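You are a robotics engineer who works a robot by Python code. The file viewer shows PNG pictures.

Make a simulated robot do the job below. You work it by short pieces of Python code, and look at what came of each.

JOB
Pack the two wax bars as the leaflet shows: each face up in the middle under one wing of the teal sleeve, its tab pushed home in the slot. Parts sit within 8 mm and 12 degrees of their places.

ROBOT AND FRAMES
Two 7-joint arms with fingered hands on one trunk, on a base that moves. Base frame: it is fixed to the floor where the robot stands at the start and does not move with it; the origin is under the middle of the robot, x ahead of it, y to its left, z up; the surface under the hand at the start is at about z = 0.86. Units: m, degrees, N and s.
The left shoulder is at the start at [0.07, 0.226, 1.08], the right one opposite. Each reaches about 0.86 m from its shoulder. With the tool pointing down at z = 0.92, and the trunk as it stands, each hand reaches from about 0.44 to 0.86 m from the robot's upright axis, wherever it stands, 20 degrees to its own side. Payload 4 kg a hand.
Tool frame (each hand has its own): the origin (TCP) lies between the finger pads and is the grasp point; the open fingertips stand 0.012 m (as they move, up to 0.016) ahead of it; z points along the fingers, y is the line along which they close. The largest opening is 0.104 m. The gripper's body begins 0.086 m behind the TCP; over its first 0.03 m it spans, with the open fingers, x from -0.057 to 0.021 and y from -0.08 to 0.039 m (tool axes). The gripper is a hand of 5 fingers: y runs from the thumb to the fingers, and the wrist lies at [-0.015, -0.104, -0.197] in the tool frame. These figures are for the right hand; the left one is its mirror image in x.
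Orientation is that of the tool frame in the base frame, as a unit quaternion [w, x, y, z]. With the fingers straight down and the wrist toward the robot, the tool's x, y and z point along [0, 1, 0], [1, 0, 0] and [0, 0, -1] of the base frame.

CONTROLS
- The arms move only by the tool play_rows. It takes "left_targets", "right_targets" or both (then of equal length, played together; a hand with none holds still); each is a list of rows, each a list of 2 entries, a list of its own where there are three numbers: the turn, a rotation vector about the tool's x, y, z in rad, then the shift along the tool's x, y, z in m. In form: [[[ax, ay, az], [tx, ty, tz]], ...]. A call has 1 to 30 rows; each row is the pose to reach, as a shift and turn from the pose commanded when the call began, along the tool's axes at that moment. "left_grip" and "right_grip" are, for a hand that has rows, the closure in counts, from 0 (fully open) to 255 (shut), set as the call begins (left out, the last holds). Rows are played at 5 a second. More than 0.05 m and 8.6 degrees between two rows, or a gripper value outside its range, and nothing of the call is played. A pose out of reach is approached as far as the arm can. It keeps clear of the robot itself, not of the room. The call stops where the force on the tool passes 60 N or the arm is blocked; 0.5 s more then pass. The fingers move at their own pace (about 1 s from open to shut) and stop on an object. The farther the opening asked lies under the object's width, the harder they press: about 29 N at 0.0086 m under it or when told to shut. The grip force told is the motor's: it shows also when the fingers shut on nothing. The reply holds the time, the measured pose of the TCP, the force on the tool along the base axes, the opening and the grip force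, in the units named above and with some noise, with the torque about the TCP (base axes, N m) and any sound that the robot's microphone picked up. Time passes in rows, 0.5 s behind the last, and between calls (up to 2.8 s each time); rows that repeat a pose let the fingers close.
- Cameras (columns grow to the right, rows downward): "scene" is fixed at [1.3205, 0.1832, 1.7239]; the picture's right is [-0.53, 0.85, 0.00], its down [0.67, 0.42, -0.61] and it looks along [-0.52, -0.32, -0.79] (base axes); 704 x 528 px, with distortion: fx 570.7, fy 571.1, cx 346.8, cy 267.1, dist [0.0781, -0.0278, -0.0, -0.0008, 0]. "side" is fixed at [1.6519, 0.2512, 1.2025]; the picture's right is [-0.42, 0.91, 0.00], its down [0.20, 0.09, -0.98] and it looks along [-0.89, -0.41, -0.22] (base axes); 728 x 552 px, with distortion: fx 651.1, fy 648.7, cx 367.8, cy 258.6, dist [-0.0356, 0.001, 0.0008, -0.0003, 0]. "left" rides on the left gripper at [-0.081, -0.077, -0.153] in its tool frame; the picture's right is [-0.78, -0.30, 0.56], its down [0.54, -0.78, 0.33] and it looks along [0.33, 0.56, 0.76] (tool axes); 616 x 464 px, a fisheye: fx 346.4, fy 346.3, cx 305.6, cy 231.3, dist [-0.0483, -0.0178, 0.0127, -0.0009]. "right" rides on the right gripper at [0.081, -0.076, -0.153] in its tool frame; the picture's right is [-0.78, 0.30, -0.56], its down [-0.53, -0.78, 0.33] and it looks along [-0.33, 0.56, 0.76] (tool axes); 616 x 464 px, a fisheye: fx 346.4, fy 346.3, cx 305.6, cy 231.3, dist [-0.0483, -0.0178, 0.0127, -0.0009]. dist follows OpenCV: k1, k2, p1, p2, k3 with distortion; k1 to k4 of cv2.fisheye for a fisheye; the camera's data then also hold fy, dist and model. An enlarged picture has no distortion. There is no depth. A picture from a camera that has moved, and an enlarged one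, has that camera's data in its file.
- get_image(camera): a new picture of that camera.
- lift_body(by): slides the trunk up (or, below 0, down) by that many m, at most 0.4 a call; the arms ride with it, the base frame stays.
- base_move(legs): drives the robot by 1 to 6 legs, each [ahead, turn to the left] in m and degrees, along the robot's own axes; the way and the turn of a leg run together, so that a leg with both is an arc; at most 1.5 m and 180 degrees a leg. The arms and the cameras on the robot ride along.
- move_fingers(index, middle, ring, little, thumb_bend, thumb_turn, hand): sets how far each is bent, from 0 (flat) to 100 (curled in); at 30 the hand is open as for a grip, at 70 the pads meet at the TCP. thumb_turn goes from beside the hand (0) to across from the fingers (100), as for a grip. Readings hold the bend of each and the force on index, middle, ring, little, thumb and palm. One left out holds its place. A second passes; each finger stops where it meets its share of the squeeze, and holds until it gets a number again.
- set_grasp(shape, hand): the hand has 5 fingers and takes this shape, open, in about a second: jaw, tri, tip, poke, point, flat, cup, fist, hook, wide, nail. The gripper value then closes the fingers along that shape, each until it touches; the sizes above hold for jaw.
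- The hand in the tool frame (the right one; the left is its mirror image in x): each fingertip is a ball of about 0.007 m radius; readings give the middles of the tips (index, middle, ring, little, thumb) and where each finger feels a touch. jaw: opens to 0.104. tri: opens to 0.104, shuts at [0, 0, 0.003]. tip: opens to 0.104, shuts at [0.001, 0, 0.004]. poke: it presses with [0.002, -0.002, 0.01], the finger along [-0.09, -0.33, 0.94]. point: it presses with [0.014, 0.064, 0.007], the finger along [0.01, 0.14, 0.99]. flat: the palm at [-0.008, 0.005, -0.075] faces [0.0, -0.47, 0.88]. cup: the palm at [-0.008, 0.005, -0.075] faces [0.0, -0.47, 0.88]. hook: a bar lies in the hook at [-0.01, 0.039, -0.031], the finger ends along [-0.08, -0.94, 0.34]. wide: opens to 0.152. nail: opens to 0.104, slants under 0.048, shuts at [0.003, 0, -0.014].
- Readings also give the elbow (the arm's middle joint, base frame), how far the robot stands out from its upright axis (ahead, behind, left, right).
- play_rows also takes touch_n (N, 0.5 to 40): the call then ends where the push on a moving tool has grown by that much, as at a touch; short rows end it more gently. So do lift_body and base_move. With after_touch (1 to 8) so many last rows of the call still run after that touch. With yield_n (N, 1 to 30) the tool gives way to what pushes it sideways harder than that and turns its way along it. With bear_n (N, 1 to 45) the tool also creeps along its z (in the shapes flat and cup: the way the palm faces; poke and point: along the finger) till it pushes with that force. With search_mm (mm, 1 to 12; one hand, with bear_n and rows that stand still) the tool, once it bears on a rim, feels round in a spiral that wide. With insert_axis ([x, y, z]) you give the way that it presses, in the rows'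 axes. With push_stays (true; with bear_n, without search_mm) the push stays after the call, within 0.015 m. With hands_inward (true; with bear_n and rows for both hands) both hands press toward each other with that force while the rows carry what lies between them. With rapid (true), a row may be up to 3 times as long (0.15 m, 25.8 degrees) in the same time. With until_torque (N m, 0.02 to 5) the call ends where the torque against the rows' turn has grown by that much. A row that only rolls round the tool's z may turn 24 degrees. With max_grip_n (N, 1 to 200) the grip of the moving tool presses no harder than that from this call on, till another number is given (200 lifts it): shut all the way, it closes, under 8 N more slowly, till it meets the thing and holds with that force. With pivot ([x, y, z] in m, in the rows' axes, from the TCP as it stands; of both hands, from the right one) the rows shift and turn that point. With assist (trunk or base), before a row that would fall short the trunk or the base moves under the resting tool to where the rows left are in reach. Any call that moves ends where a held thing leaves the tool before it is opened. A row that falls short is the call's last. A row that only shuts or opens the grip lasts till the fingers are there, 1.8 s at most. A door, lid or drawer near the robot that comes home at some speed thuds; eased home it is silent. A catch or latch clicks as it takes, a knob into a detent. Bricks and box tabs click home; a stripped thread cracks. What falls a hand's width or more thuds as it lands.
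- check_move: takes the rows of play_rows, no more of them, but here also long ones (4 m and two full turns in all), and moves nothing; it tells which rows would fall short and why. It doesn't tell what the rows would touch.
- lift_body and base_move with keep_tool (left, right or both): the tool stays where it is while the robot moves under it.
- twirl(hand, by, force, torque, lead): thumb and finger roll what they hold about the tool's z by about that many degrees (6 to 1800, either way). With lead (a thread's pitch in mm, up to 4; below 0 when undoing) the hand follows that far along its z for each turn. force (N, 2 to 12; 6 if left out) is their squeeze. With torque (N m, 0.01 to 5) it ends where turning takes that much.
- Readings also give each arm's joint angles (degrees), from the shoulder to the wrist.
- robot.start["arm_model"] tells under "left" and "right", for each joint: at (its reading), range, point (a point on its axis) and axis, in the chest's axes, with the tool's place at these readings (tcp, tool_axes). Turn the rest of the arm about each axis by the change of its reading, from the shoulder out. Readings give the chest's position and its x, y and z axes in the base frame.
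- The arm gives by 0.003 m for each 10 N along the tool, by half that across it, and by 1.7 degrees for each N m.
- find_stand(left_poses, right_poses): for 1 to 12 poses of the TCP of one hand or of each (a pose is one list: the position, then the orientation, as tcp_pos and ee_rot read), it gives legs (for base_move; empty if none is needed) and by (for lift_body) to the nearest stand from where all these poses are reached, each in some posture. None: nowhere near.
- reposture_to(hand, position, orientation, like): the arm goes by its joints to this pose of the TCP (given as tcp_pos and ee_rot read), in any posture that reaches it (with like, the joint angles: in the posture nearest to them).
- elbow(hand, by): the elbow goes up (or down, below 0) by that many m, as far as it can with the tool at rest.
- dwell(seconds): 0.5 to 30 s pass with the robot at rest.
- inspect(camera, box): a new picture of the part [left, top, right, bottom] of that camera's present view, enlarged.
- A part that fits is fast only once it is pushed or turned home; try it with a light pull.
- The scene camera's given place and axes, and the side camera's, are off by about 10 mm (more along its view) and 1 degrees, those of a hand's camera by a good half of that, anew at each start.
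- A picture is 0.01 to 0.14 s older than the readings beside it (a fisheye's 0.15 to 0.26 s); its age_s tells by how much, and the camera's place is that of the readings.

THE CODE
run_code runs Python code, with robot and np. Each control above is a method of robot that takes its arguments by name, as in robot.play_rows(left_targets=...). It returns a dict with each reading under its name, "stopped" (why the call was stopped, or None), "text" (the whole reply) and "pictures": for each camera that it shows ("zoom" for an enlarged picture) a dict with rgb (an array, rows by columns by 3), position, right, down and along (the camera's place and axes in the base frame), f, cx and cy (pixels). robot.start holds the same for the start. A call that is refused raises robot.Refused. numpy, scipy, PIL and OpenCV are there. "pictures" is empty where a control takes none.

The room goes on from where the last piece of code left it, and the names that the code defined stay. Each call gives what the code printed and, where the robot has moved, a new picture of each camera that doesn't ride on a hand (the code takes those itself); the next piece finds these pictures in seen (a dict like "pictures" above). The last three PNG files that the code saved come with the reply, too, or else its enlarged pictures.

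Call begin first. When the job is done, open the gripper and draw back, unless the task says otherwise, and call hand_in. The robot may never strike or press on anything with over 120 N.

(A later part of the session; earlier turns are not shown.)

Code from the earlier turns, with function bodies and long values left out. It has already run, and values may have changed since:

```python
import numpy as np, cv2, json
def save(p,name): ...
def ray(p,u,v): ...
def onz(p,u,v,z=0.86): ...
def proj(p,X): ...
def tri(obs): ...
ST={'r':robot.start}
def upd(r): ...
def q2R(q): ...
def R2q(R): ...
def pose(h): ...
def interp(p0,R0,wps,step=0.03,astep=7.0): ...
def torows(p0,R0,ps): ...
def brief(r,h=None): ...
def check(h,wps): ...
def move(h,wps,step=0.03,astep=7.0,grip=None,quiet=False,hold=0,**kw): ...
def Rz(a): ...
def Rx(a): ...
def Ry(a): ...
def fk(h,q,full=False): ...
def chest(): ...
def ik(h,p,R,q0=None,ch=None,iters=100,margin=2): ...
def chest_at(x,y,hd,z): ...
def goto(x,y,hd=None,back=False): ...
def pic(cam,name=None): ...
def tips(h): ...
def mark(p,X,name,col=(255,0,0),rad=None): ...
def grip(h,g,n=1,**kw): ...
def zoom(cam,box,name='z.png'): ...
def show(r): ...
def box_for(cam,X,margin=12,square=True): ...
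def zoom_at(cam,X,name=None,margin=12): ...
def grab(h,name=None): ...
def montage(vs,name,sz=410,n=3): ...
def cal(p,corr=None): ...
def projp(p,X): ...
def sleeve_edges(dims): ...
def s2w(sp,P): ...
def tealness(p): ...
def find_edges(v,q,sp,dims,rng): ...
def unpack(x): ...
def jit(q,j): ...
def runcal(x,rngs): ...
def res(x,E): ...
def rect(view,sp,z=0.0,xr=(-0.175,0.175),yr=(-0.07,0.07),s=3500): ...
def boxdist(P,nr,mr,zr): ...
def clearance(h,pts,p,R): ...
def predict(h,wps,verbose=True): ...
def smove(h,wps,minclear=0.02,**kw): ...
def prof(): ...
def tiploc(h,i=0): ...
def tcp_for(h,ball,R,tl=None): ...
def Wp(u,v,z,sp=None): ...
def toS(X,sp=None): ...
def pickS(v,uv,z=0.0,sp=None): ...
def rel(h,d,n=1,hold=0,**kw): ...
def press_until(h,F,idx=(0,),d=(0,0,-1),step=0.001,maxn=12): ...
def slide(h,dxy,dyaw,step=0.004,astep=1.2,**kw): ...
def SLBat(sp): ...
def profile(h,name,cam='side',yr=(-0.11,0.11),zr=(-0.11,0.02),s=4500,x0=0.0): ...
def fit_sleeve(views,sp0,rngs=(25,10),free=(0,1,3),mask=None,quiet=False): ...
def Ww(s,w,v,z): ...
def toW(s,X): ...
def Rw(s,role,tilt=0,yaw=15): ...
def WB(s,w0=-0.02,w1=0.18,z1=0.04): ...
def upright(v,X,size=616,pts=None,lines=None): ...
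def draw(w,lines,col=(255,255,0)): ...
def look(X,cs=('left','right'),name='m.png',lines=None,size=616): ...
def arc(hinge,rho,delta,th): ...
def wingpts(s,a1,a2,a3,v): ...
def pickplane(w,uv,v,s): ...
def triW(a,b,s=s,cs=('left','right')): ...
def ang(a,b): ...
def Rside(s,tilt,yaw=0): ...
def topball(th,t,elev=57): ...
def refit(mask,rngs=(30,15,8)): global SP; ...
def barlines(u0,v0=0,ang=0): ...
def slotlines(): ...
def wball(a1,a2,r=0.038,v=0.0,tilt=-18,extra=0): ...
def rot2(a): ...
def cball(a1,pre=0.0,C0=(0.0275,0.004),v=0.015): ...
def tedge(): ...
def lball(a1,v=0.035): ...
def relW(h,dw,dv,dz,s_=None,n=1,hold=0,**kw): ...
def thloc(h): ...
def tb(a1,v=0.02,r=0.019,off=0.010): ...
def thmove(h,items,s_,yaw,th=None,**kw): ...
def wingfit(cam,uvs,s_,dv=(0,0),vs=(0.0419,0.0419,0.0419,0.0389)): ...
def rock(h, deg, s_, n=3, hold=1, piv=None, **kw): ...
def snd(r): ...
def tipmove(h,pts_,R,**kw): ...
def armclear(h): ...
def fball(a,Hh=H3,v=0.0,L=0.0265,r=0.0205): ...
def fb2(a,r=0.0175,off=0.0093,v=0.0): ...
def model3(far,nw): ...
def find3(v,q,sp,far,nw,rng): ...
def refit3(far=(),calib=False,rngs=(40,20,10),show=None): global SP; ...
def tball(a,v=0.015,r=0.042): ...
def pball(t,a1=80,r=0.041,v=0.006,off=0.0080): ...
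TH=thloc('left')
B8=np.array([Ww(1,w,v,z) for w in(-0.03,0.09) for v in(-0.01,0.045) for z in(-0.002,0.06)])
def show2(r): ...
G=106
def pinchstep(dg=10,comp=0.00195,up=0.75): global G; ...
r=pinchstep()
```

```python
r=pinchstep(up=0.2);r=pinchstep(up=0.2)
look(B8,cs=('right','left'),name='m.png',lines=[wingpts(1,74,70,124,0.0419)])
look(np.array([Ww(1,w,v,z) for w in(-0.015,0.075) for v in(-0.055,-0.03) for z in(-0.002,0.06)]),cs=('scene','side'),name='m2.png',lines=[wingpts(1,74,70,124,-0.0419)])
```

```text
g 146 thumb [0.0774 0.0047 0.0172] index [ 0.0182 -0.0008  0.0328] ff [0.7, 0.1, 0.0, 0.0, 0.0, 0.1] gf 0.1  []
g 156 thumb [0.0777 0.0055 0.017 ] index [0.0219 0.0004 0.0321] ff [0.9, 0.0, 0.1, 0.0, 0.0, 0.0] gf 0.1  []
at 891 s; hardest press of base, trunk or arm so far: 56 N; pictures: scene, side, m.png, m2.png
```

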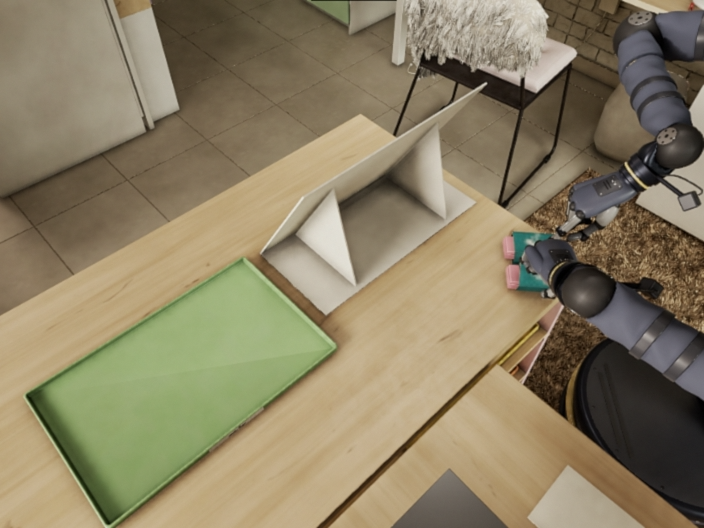

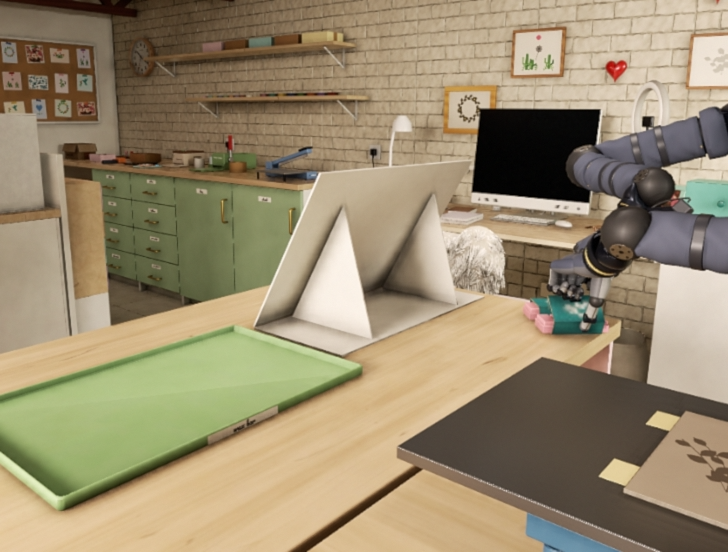

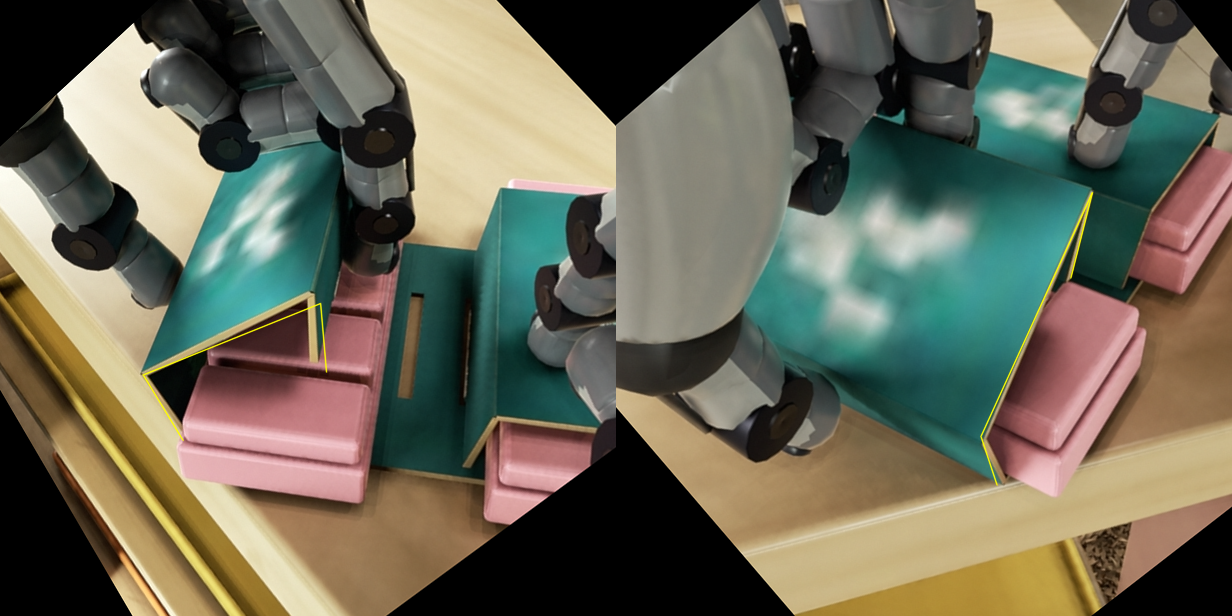

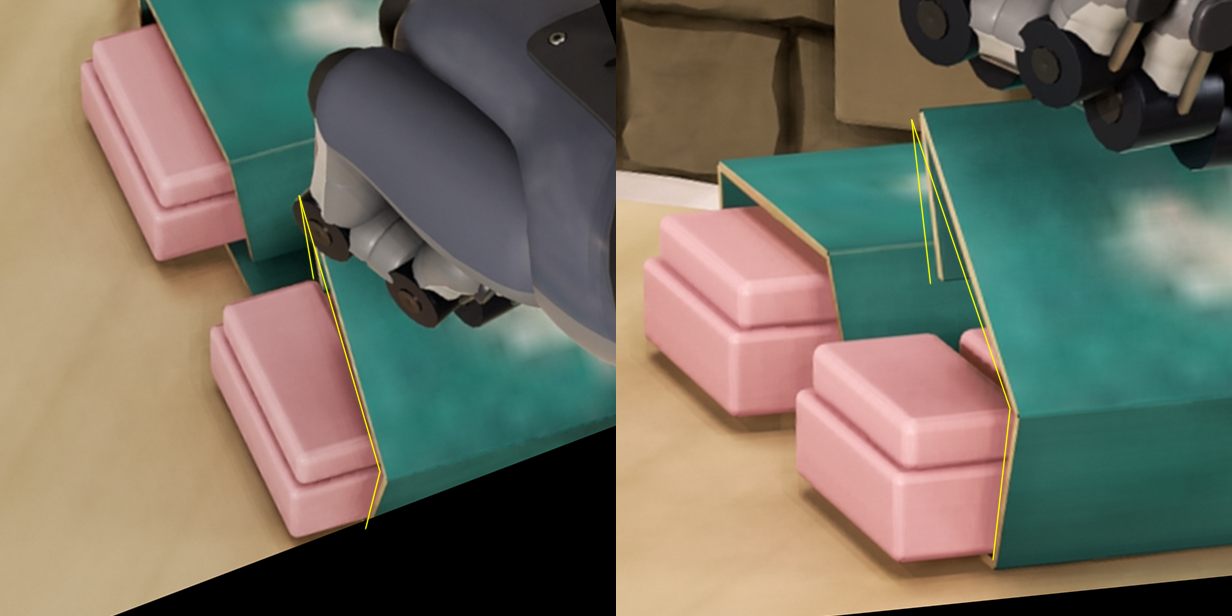

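```python
for G in(140,124,108,92):
    r=grip('left',G,2);show2(r)
relW('left',-0.007,0,0.002,n=3,hold=1)
relW('left',0.0,0,0.03,n=4)
relW('left',0.08,0.02,0.025,n=5,hold=1)
refit3((),show=None)
look(B8,cs=('right','left'),name='m.png',lines=[wingpts(1,70,78,92,0.0419)])
look(np.array([Ww(1,w,v,z) for w in(-0.015,0.075) for v in(-0.055,-0.03) for z in(-0.002,0.06)]),cs=('scene','side'),name='m2.png',lines=[wingpts(1,70,78,92,-0.0419)])
```

```text
g 140 thumb [0.0796 0.0067 0.0172] index [ 0.0188 -0.0002  0.0323] ff [0.7, 0.0, 0.0, 0.0, 0.1, 0.1] gf 0.0  []
g 124 thumb [0.0838 0.006  0.0168] index [ 0.0163 -0.0007  0.033 ] ff [0.6, 0.1, 0.0, 0.1, 0.0, 0.1] gf 0.0  []
g 108 thumb [0.087  0.006  0.0151] index [ 0.0137 -0.0008  0.0336] ff [0.4, 0.0, 0.0, 0.0, 0.0, 0.0] gf 0.0  []
g 92 thumb [0.09   0.0073 0.0146] index [ 0.0098 -0.0014  0.0339] ff [0.1, 0.1, 0.0, 0.0, 0.1, 0.0] gf 0.0  []
left tip [ 0.0019 -0.      0.0357] ff [0.1, 0.0, 0.0, 0.0, 0.1, 0.0] F [0.4, 0.4, 0.0]  {}
left tip [ 0.0007 -0.0017  0.0656] ff [0.0, 0.0, 0.1, 0.0, 0.0, 0.1] F [0.0, 0.8, -0.9]  {}
left tip [0.0816 0.0186 0.0904] ff [0.0, 0.0, 0.0, 0.0, 0.0, 0.1] F [0.1, -0.4, 0.5]  {}
fit [24, 11] rms 0.31 [ 0.5465  0.114   0.8624 27.2732] change [ 0.0001 -0.      0.      0.2141]
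at 899 s; hardest press of base, trunk or arm so far: 56 N; pictures: scene, side, m.png, m2.png
```

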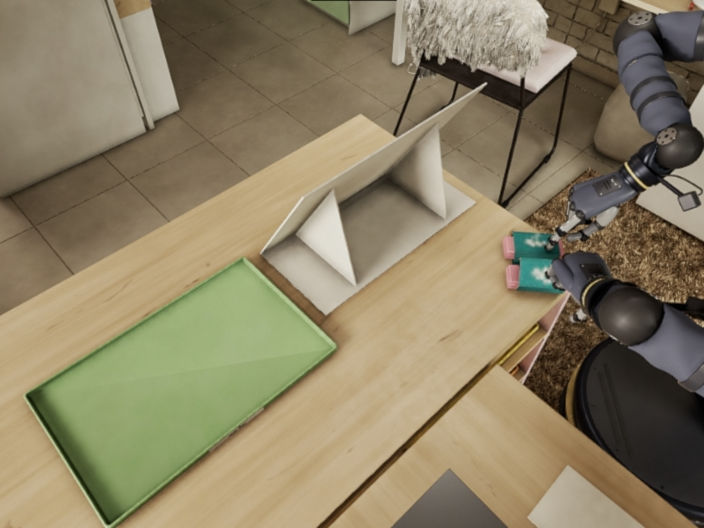

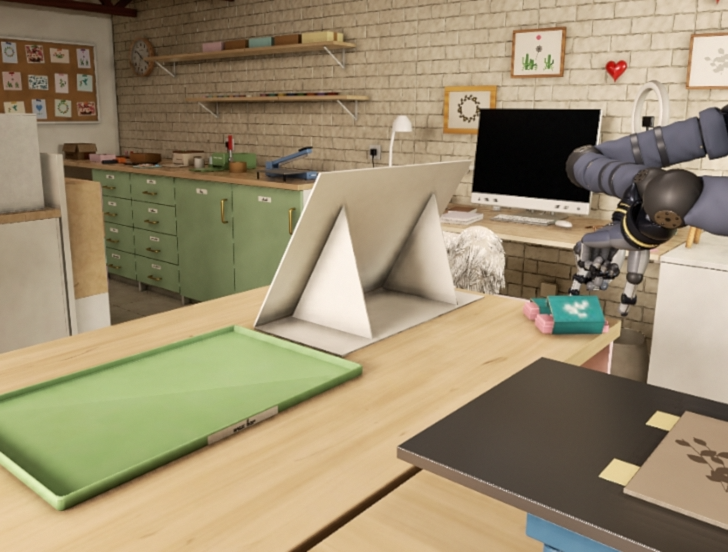

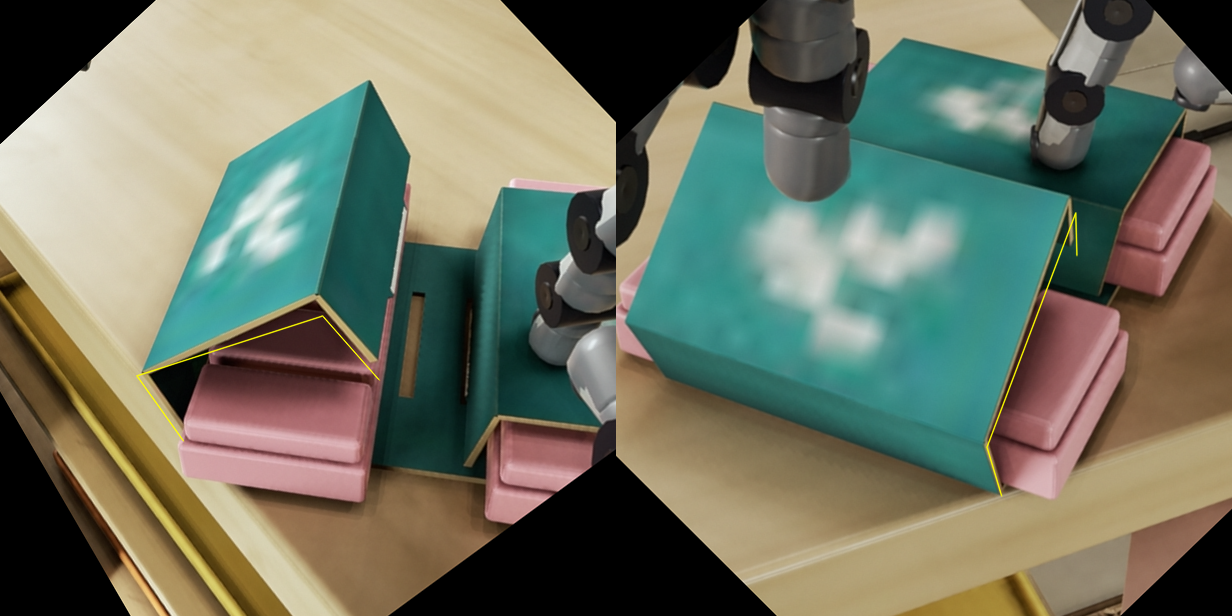

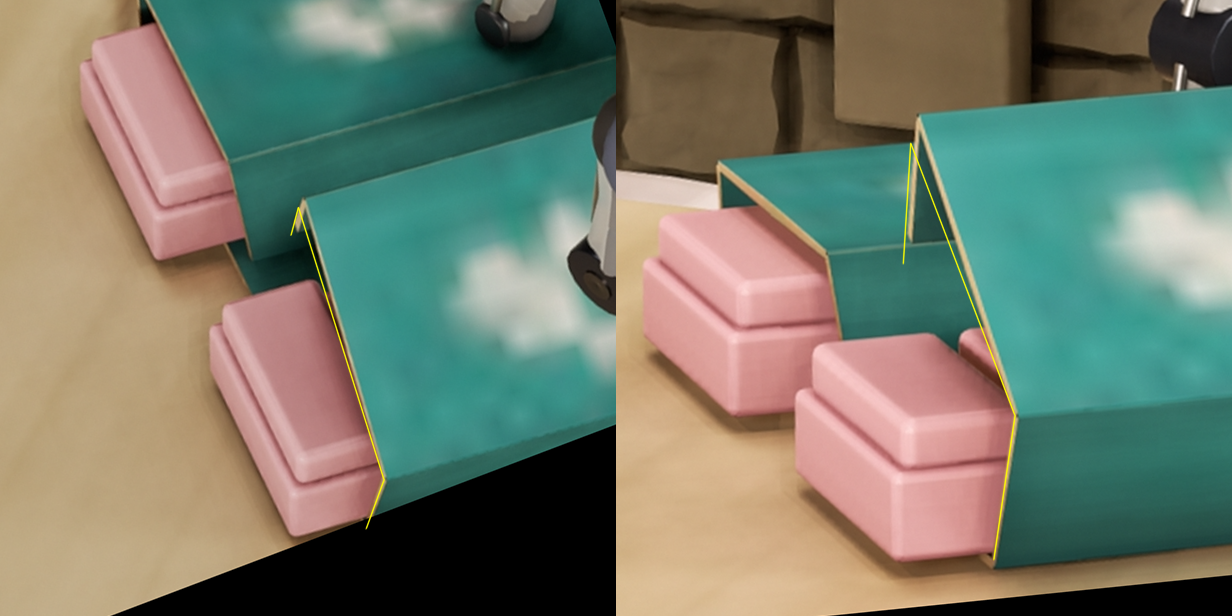

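```python
relW('left',0.04,0.005,0.0,n=2)
G=150;r=grip('left',G,4);TH=thloc('left');print(TH,tiploc('left'))
thmove('left',[((0.125,0.022,0.035),-46),((0.095,0.02,0.016),-48),((0.081,0.02,0.0145),-48)],1,14,th=TH,step=0.01,astep=3,hold=1);armclear('left')
for a,tl_ in((74,-47),(80,-44),(86,-40),(92,-36)):
    r=thmove('left',[(tb(a,0.02,r=0.019,off=0.0090),tl_)],1,14,th=TH,step=0.0012,astep=1.5,hold=3)
refit3((),show=None);print(ST['r']['right_finger forces'])
look(B8,cs=('right','left'),name='m.png',lines=[wingpts(1,90,71,99,0.0419)])
look(np.array([Ww(1,w,v,z) for w in(-0.015,0.075) for v in(-0.055,-0.03) for z in(-0.002,0.05)]),cs=('scene','side'),name='m2.png',lines=[wingpts(1,90,71,99,-0.0419)])
```

```text
left tip [0.1224 0.0243 0.0908] ff [0.0, 0.0, 0.0, 0.0, 0.0, 0.0] F [0.0, 0.3, 0.4]  {}
[ 0.0001 -0.0305  0.0032] [0.0005 0.0282 0.0036]
left thumb [0.0808 0.0176 0.0154] index [0.0423 0.0078 0.0587] F [-0.2, -0.7, -1.2] ff [0.1, 0.0, 0.0, 0.1, 0.1, 0.1]  []
left elbow [0.7526, 0.5932, 0.98] q [ 33.7  40.5 -47.1  85.8 137.3 -48.3 -90.7] {'press': 0.216, 'bed': 0.205, 'stand': 0.289, 'rib': 0.254}
left thumb [0.0746 0.0211 0.0146] index [0.0359 0.0107 0.0575] F [0.4, 0.1, 0.2] ff [0.0, 0.0, 0.1, 0.0, 0.0, 0.0]  []
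left thumb [0.0719 0.0206 0.0168] index [0.0306 0.0099 0.0571] F [1.4, 0.9, -1.5] ff [0.0, 0.1, 0.0, 0.0, 1.7, 0.1]  []
left thumb [0.0692 0.0186 0.021 ] index [0.0269 0.0076 0.0572] F [1.9, 1.6, -0.2] ff [0.0, 0.0, 0.1, 0.0, 1.5, 0.0]  []
left thumb [0.0671 0.0196 0.0203] index [0.0224 0.0079 0.0534] F [1.8, 0.8, 0.8] ff [0.0, 0.0, 0.1, 0.0, 1.9, 0.0]  []
fit [22, 19] rms 0.89 [ 0.546   0.1132  0.8624 27.0891] change [-0.0005 -0.0008  0.     -0.1841] 
[7.7, 0.0, 0.1, 0.0, 0.0, 0.1]
at 913 s; hardest press of base, trunk or arm so far: 56 N; pictures: scene, side, m.png, m2.png
```

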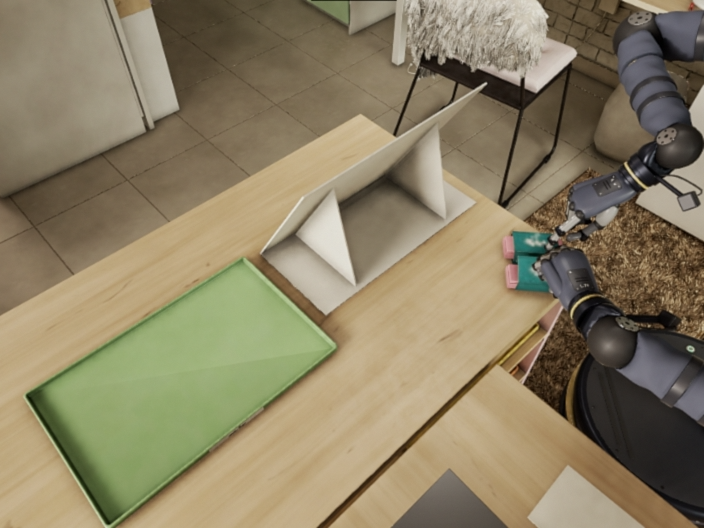

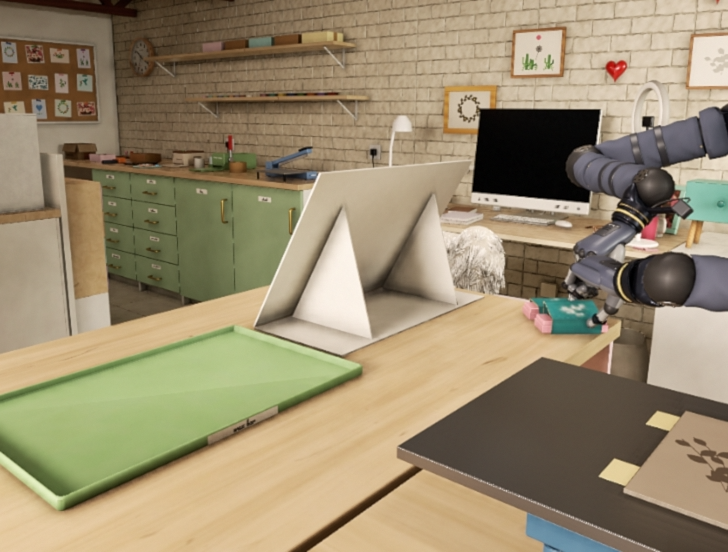

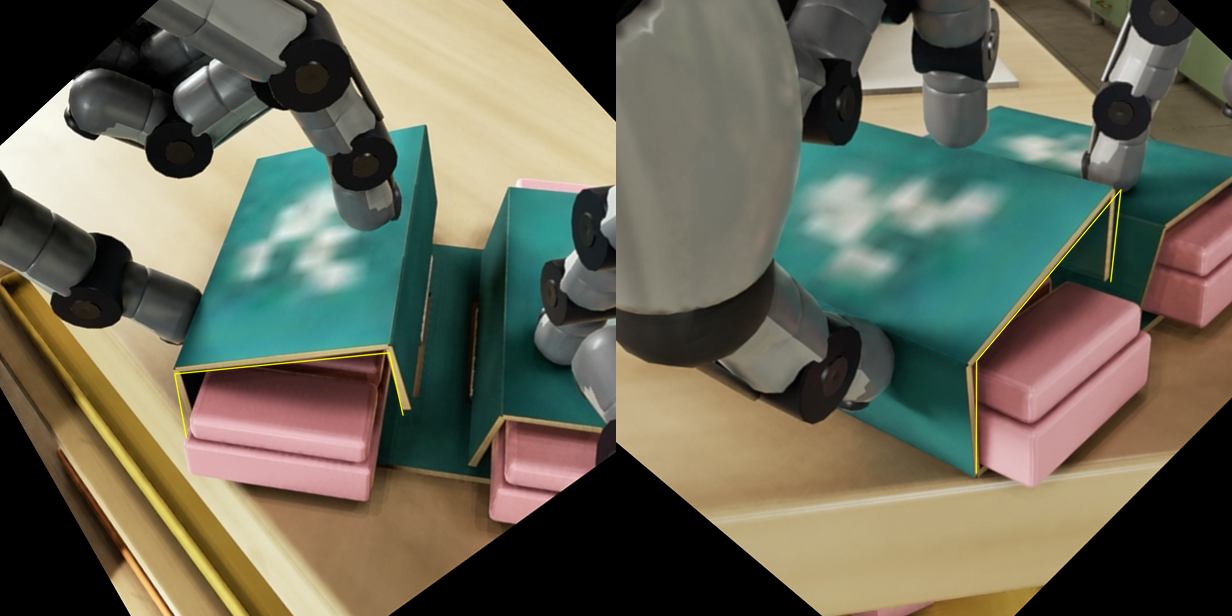

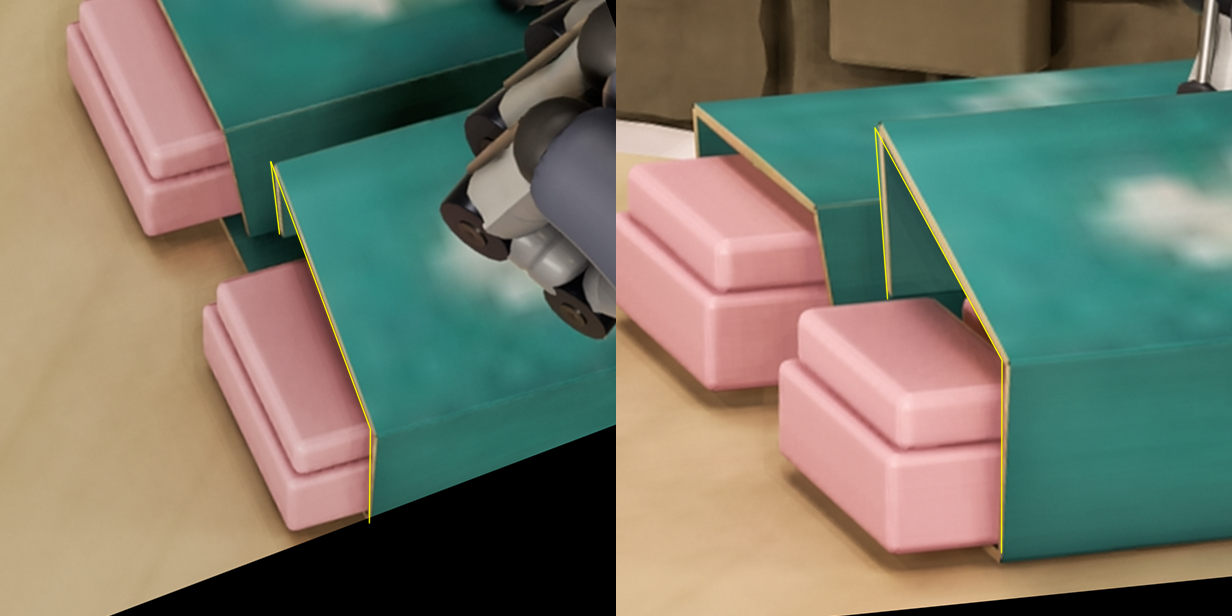

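```python
for i in range(2): r=relW('left',-0.0015,0,0,n=2,hold=3)
r=rock('left',14,1,n=7,hold=2)
B2z=np.array([Ww(1,w,v,z) for w in(-0.012,0.02) for v in(-0.022,0.042) for z in(-0.002,0.012)])
look(B2z,cs=('right','left'),name='m.png')
refit3((),show=None)
look(np.array([Ww(1,w,v,z) for w in(-0.015,0.075) for v in(-0.055,-0.03) for z in(-0.002,0.04)]),cs=('scene','side'),name='m2.png',lines=[wingpts(1,96,75,99,-0.0419)])
```

```text
left tip [0.0203 0.0097 0.0539] ff [0.0, 0.0, 0.1, 0.0, 2.3, 0.1] F [2.0, 0.4, 1.6]  {}
left tip [0.0202 0.0095 0.0538] ff [0.0, 0.0, 0.0, 0.1, 2.4, 0.0] F [3.2, 0.5, 0.7]  {}
left thumb [0.0664 0.0227 0.0188] index [0.0135 0.0098 0.0401] F [1.5, 0.5, 0.7] ff [0.1, 0.0, 0.0, 0.1, 1.5, 0.0]  []
fit [20, 24] rms 0.84 [ 0.546   0.1133  0.8624 27.1264] change [0.     0.     0.     0.0373]
at 917 s; hardest press of base, trunk or arm so far: 56 N; pictures: scene, side, m.png, m2.png
```

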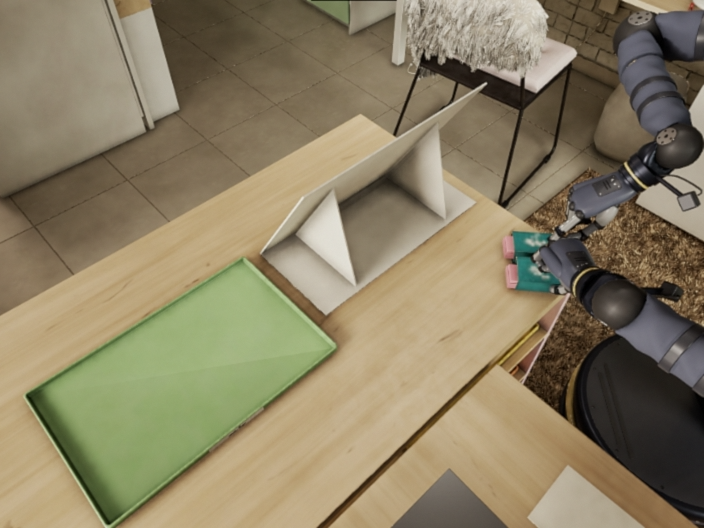

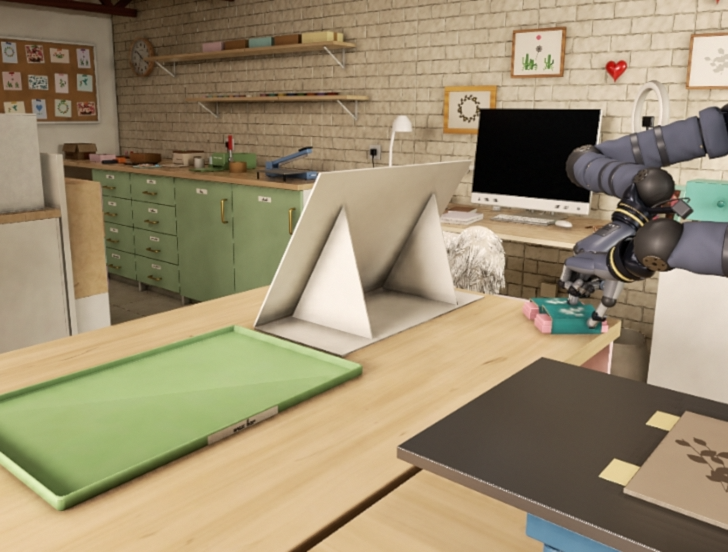

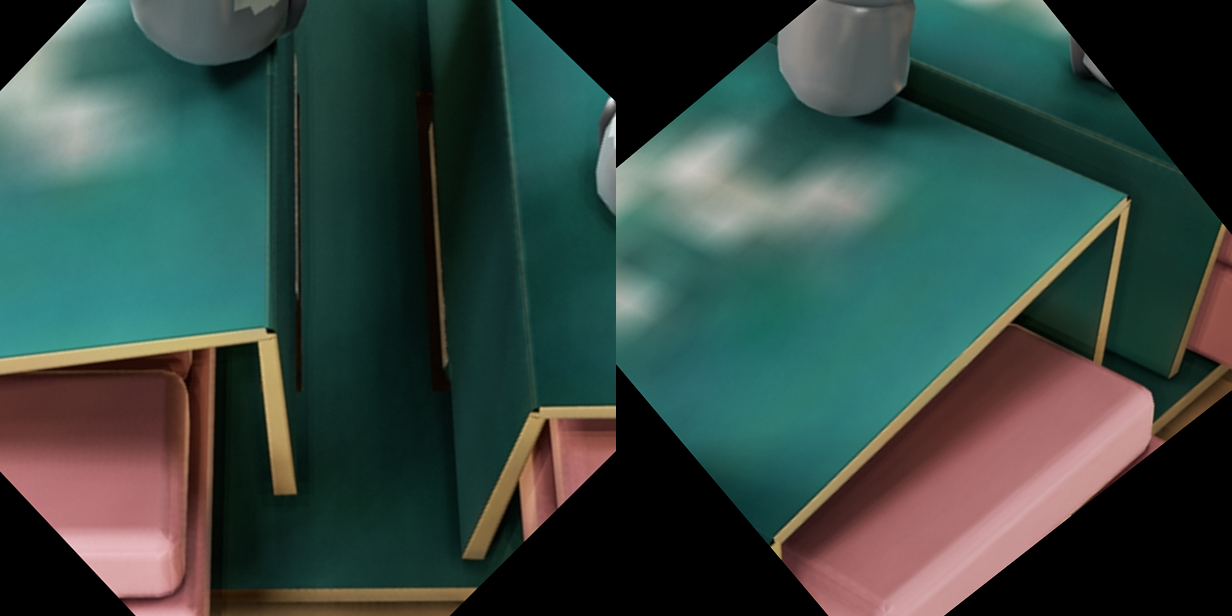

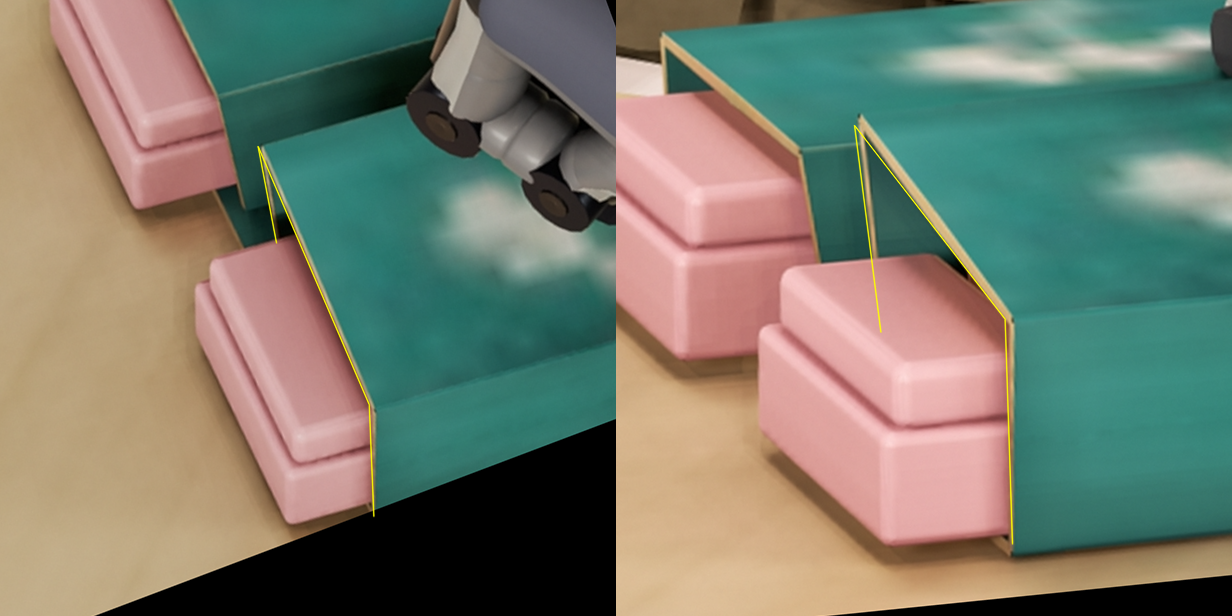

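```python
for i in range(2): r=relW('left',-0.0011,0,0,n=2,hold=3)
r=rock('left',5.0,1,n=4,hold=2)
look(B2z,cs=('right','left'),name='m.png')
```

```text
left tip [0.0124 0.0093 0.0418] ff [0.1, 0.1, 0.0, 0.0, 2.5, 0.0] F [1.9, 0.7, 0.7]  {}
left tip [0.0119 0.0101 0.041 ] ff [0.0, 0.1, 0.1, 0.0, 3.1, 0.1] F [2.0, 1.5, 1.0]  {}
left thumb [0.0619 0.0214 0.0209] index [0.0093 0.0094 0.0367] F [2.4, 1.2, 0.2] ff [0.1, 0.0, 0.1, 0.0, 2.5, 0.0]  []
at 921 s; hardest press of base, trunk or arm so far: 56 N; pictures: scene, side, m.png
```

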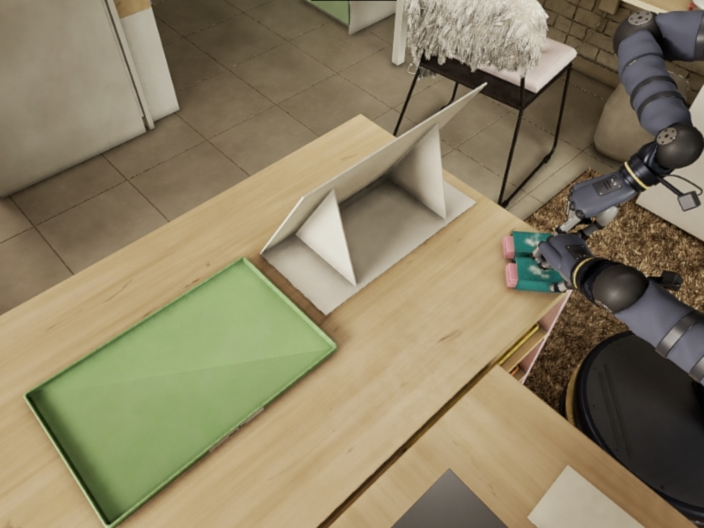

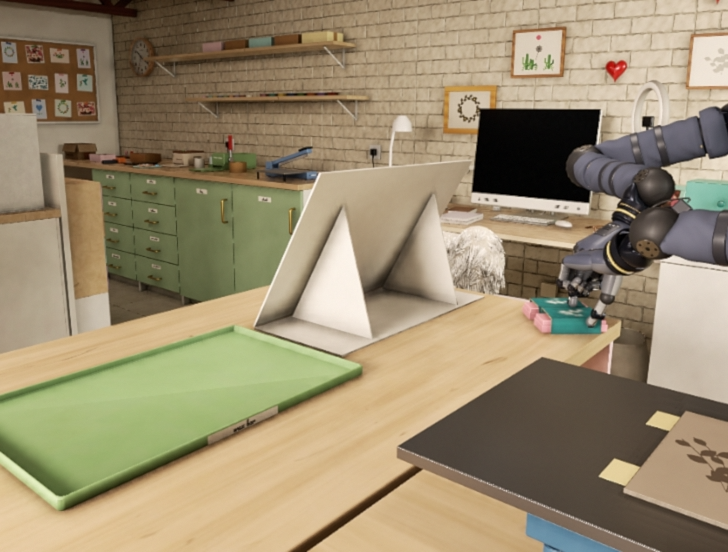

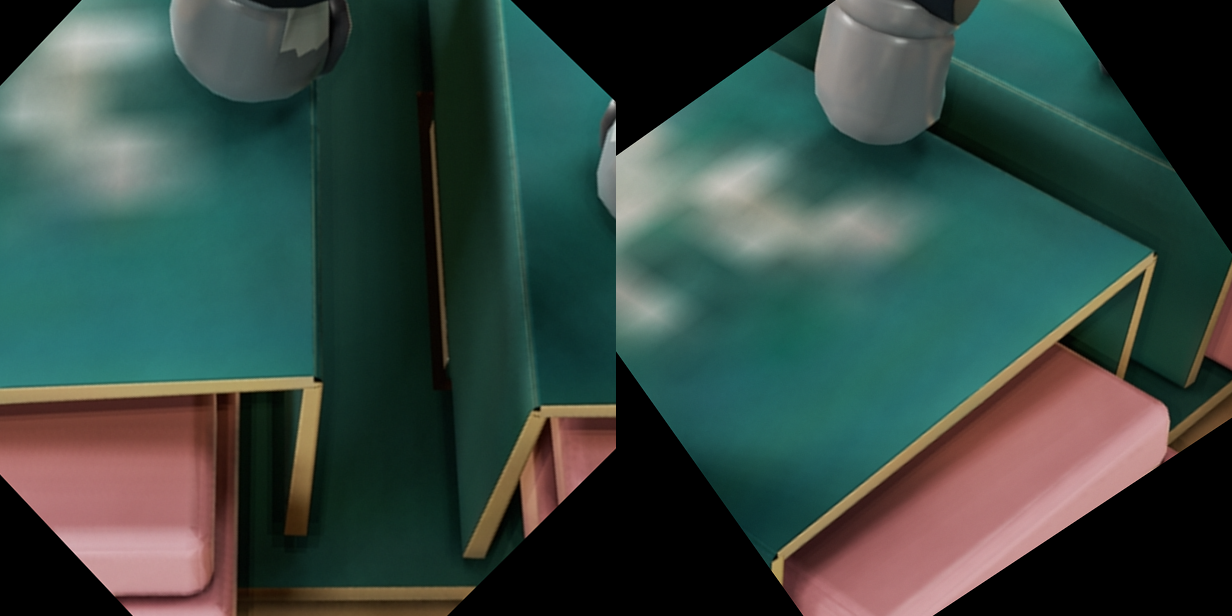

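```python
r=relW('left',0.0025,0,-0.0005,n=2,hold=2)
look(B2z,cs=('right','left'),name='m2.png')
for i in range(8):
    r=relW('left',0.0003,0,-0.0008,n=1,hold=2)
    if snd(r) or r['left_finger forces'][0]>1.2: break
look(B2z,cs=('right','left'),name='m.png')
```

```text
left tip [0.0114 0.0085 0.0352] ff [0.1, 0.0, 0.1, 0.0, 0.5, 0.0] F [-0.3, -0.5, 1.4]  {}
left tip [0.0113 0.0092 0.0342] ff [0.0, 0.0, 0.0, 0.0, 0.2, 0.0] F [0.8, 0.0, -0.7]  {}
left tip [0.0132 0.0095 0.0333] ff [0.1, 0.1, 0.0, 0.0, 0.1, 0.0] F [-0.8, 0.5, 0.1]  {}
left tip [0.0119 0.0086 0.0331] ff [1.0, 0.0, 0.1, 0.1, 0.1, 0.1] F [0.1, 0.1, 1.2]  {'heard': 'click'}
at 925 s; hardest press of base, trunk or arm so far: 56 N; pictures: scene, side, m2.png, m.png
```

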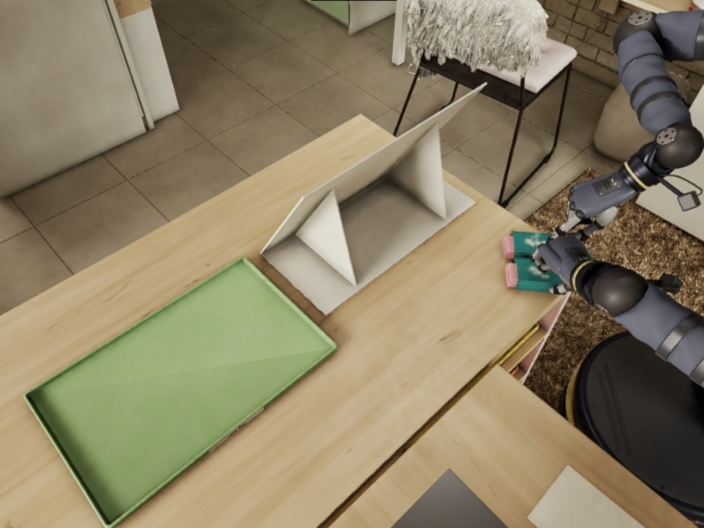

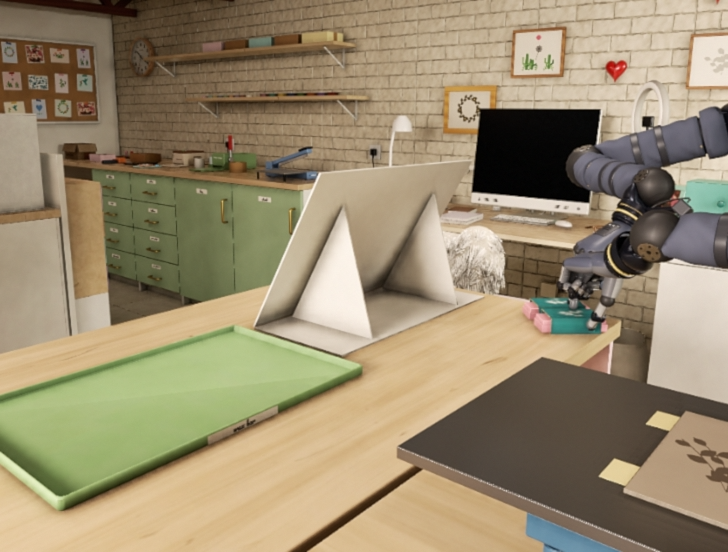

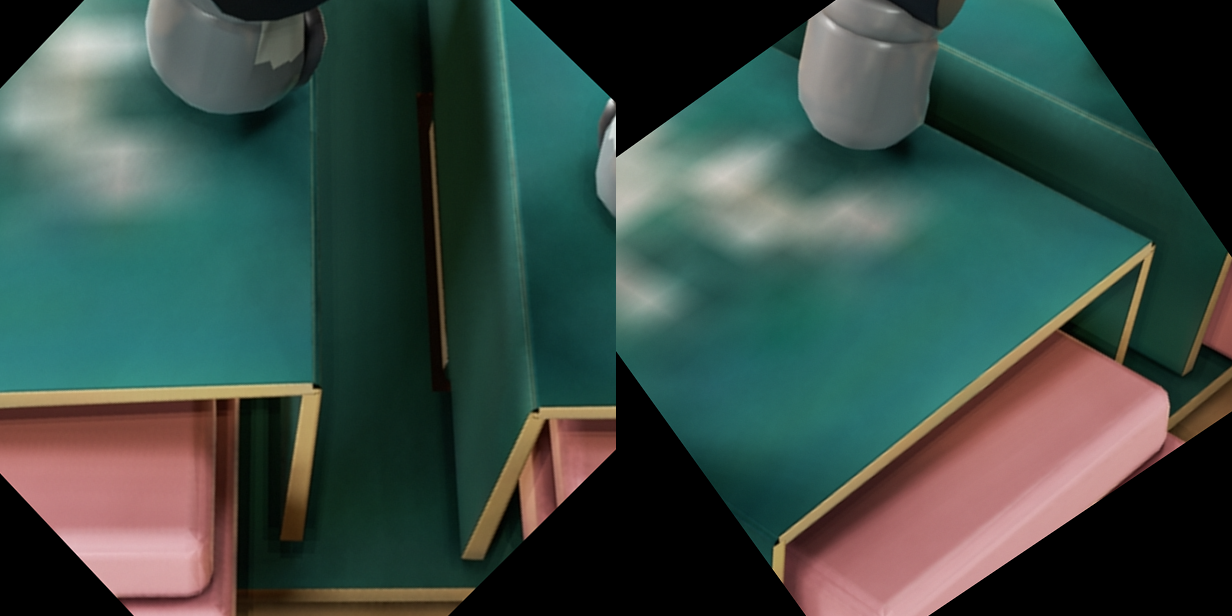

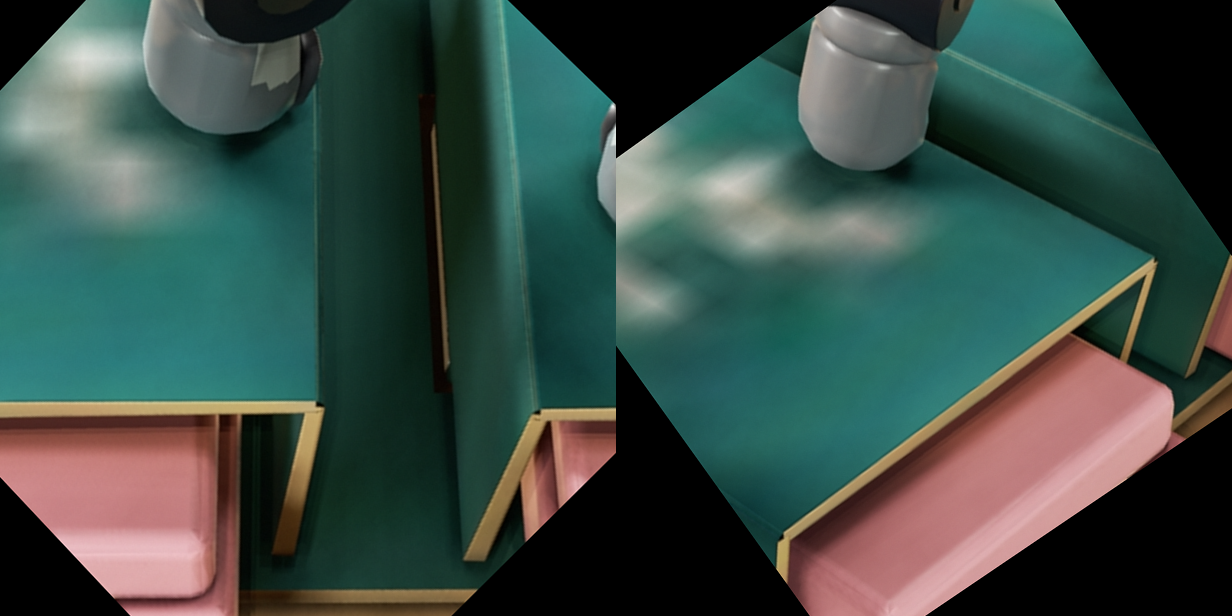

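```python
for i in range(5):
    r=relW('left',0,0,-0.0008,hold=1)
    if r['left_finger forces'][0]>3.6: break
look(B2z,cs=('right','left'),name='m2.png')
for i in range(4):
    r=relW('left',0.001,0,0,n=1,hold=3)
    if snd(r) or np.hypot(*r['left_contact_force'][:2])>3.0: break
look(B2z,cs=('right','left'),name='m.png')
```

```text
left tip [0.0119 0.0086 0.0331] ff [1.2, 0.1, 0.1, 0.0, 0.0, 0.1] F [-1.3, 0.7, 1.3]  {}
left tip [0.0121 0.0093 0.0306] ff [2.4, 0.1, 0.0, 0.0, 0.1, 0.1] F [1.0, 0.0, 3.2]  {}
left tip [0.0121 0.0095 0.0306] ff [2.6, 0.0, 0.1, 0.0, 0.1, 0.1] F [0.7, -0.7, 1.6]  {}
left tip [0.0119 0.0095 0.0306] ff [4.3, 0.0, 0.0, 0.0, 0.0, 0.0] F [-0.2, 0.4, 4.9]  {}
left tip [0.0113 0.0105 0.0315] ff [4.0, 0.0, 0.0, 0.1, 0.0, 0.1] F [0.1, -0.1, 4.7]  {}
left tip [0.0114 0.0105 0.0312] ff [3.5, 0.0, 0.0, 0.1, 0.0, 0.1] F [-0.9, -0.5, 3.6]  {}
left tip [0.0142 0.0107 0.0311] ff [3.4, 0.0, 0.0, 0.0, 0.0, 0.1] F [-1.0, -1.4, 3.4]  {}
left tip [0.0146 0.0103 0.0318] ff [3.6, 0.0, 0.0, 0.1, 0.0, 0.0] F [-0.2, -0.2, 3.7]  {}
at 931 s; hardest press of base, trunk or arm so far: 56 N; pictures: scene, side, m2.png, m.png
```

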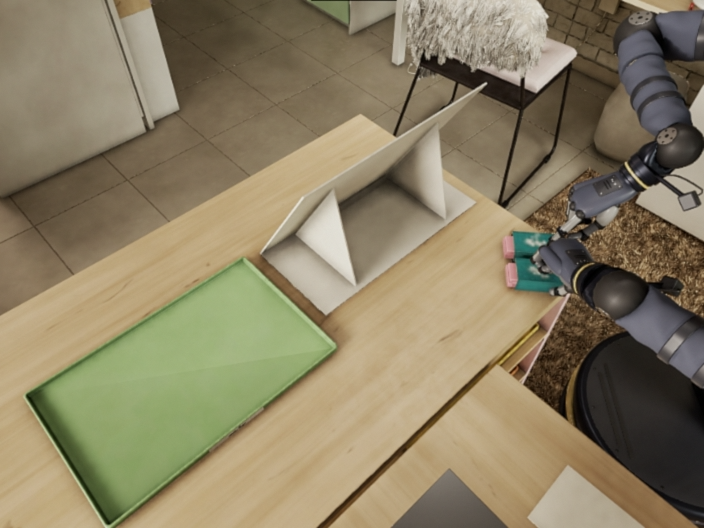

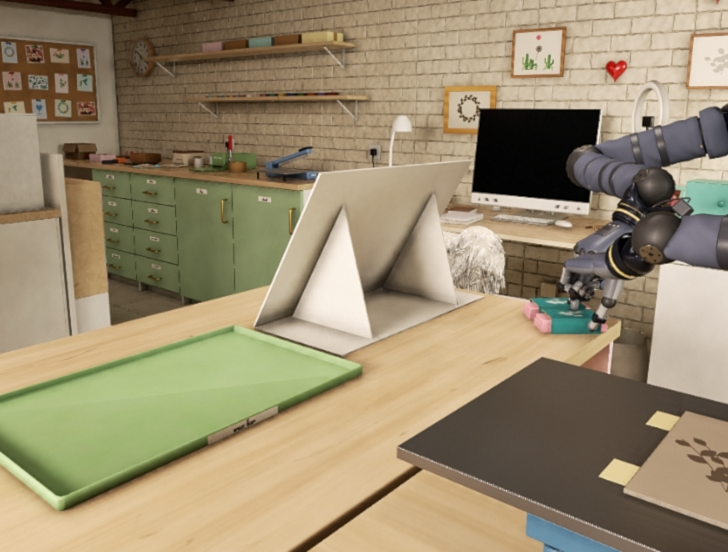

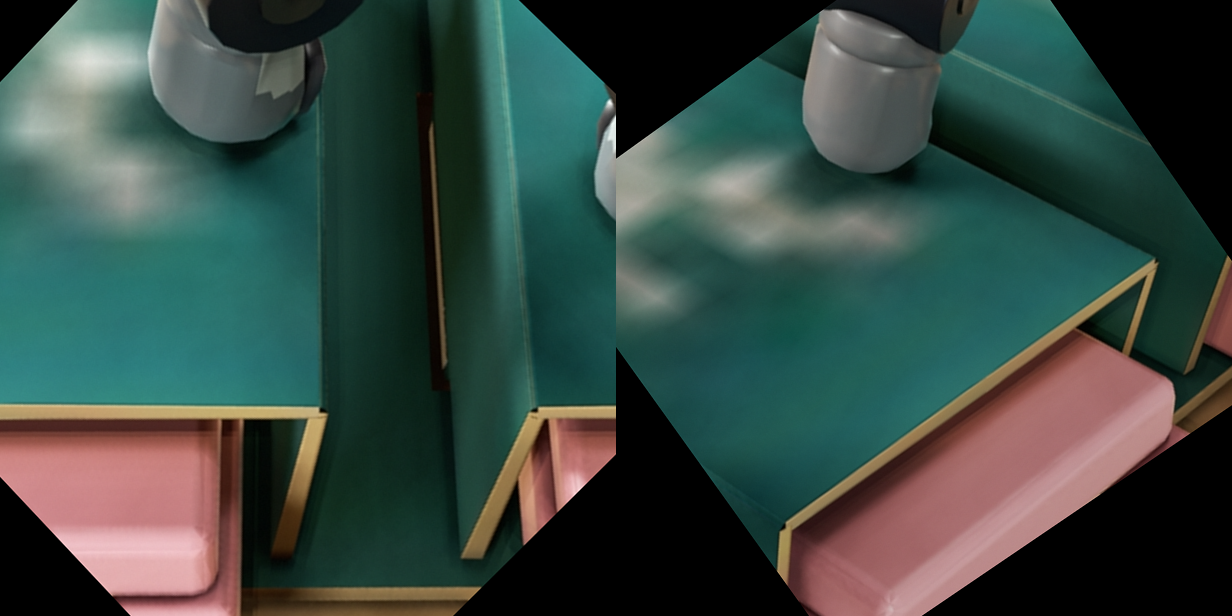

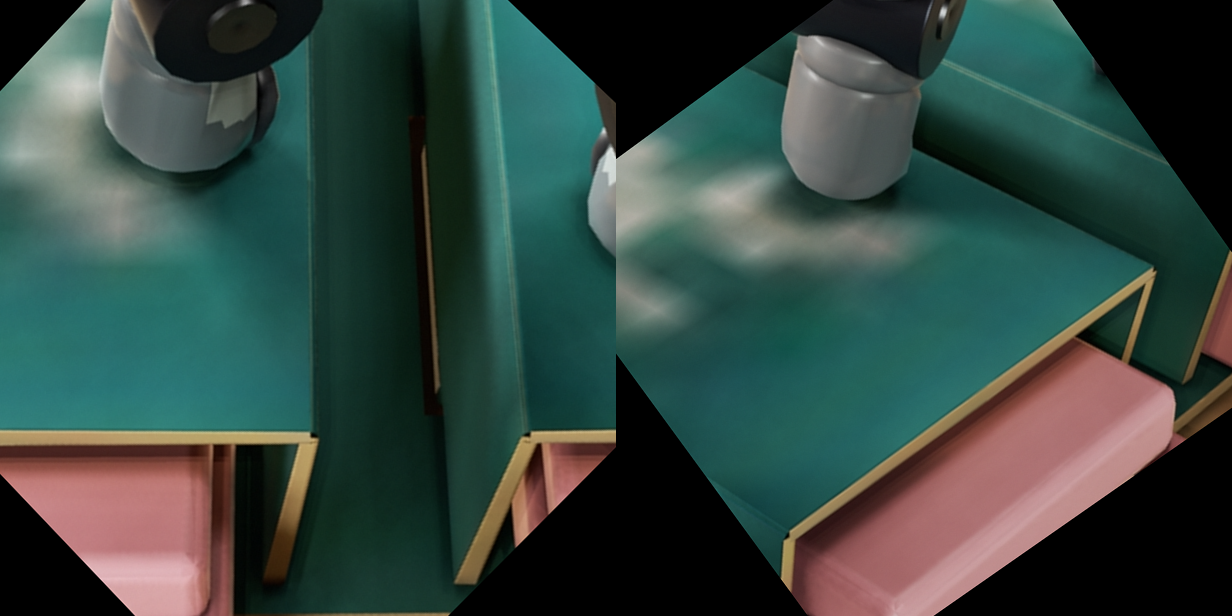

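```python
r=relW('left',0.002,0,0.008,n=4,hold=1);print(snd(r))
r=relW('left',0.05,0.01,0.04,n=5,hold=2);print(snd(r))
r=upd(robot.dwell(seconds=3.0));print(snd(r))
refit3((),show=None)
B11=np.array([Ww(1,w,v,z) for w in(-0.07,0.07) for v in(-0.056,0.056) for z in(-0.002,0.03)])
look(B11,cs=('right','left'),name='m.png')
look(np.array([Ww(1,w,v,z) for w in(-0.07,0.07) for v in(-0.055,-0.03) for z in(-0.002,0.03)]),cs=('scene','side'),name='m2.png',lines=[wingpts(1,101,79,99,-0.0419),wingpts(-1,81,99,82,-0.0419)]+barlines(0.035)+barlines(-0.035))
```

```text
left tip [0.0195 0.0092 0.0384] ff [0.0, 0.0, 0.0, 0.0, 0.0, 0.0] F [0.6, 0.6, 0.2]  {}
[]
left tip [0.0687 0.0196 0.0775] ff [0.1, 0.0, 0.1, 0.0, 0.1, 0.1] F [0.9, 0.8, -0.3]  {}
[]
[]
fit [24, 24] rms 0.53 [ 0.5462  0.1132  0.8624 26.7554] change [ 0.0002 -0.      0.     -0.3709]
at 937 s; hardest press of base, trunk or arm so far: 56 N; pictures: scene, side, m.png, m2.png
```

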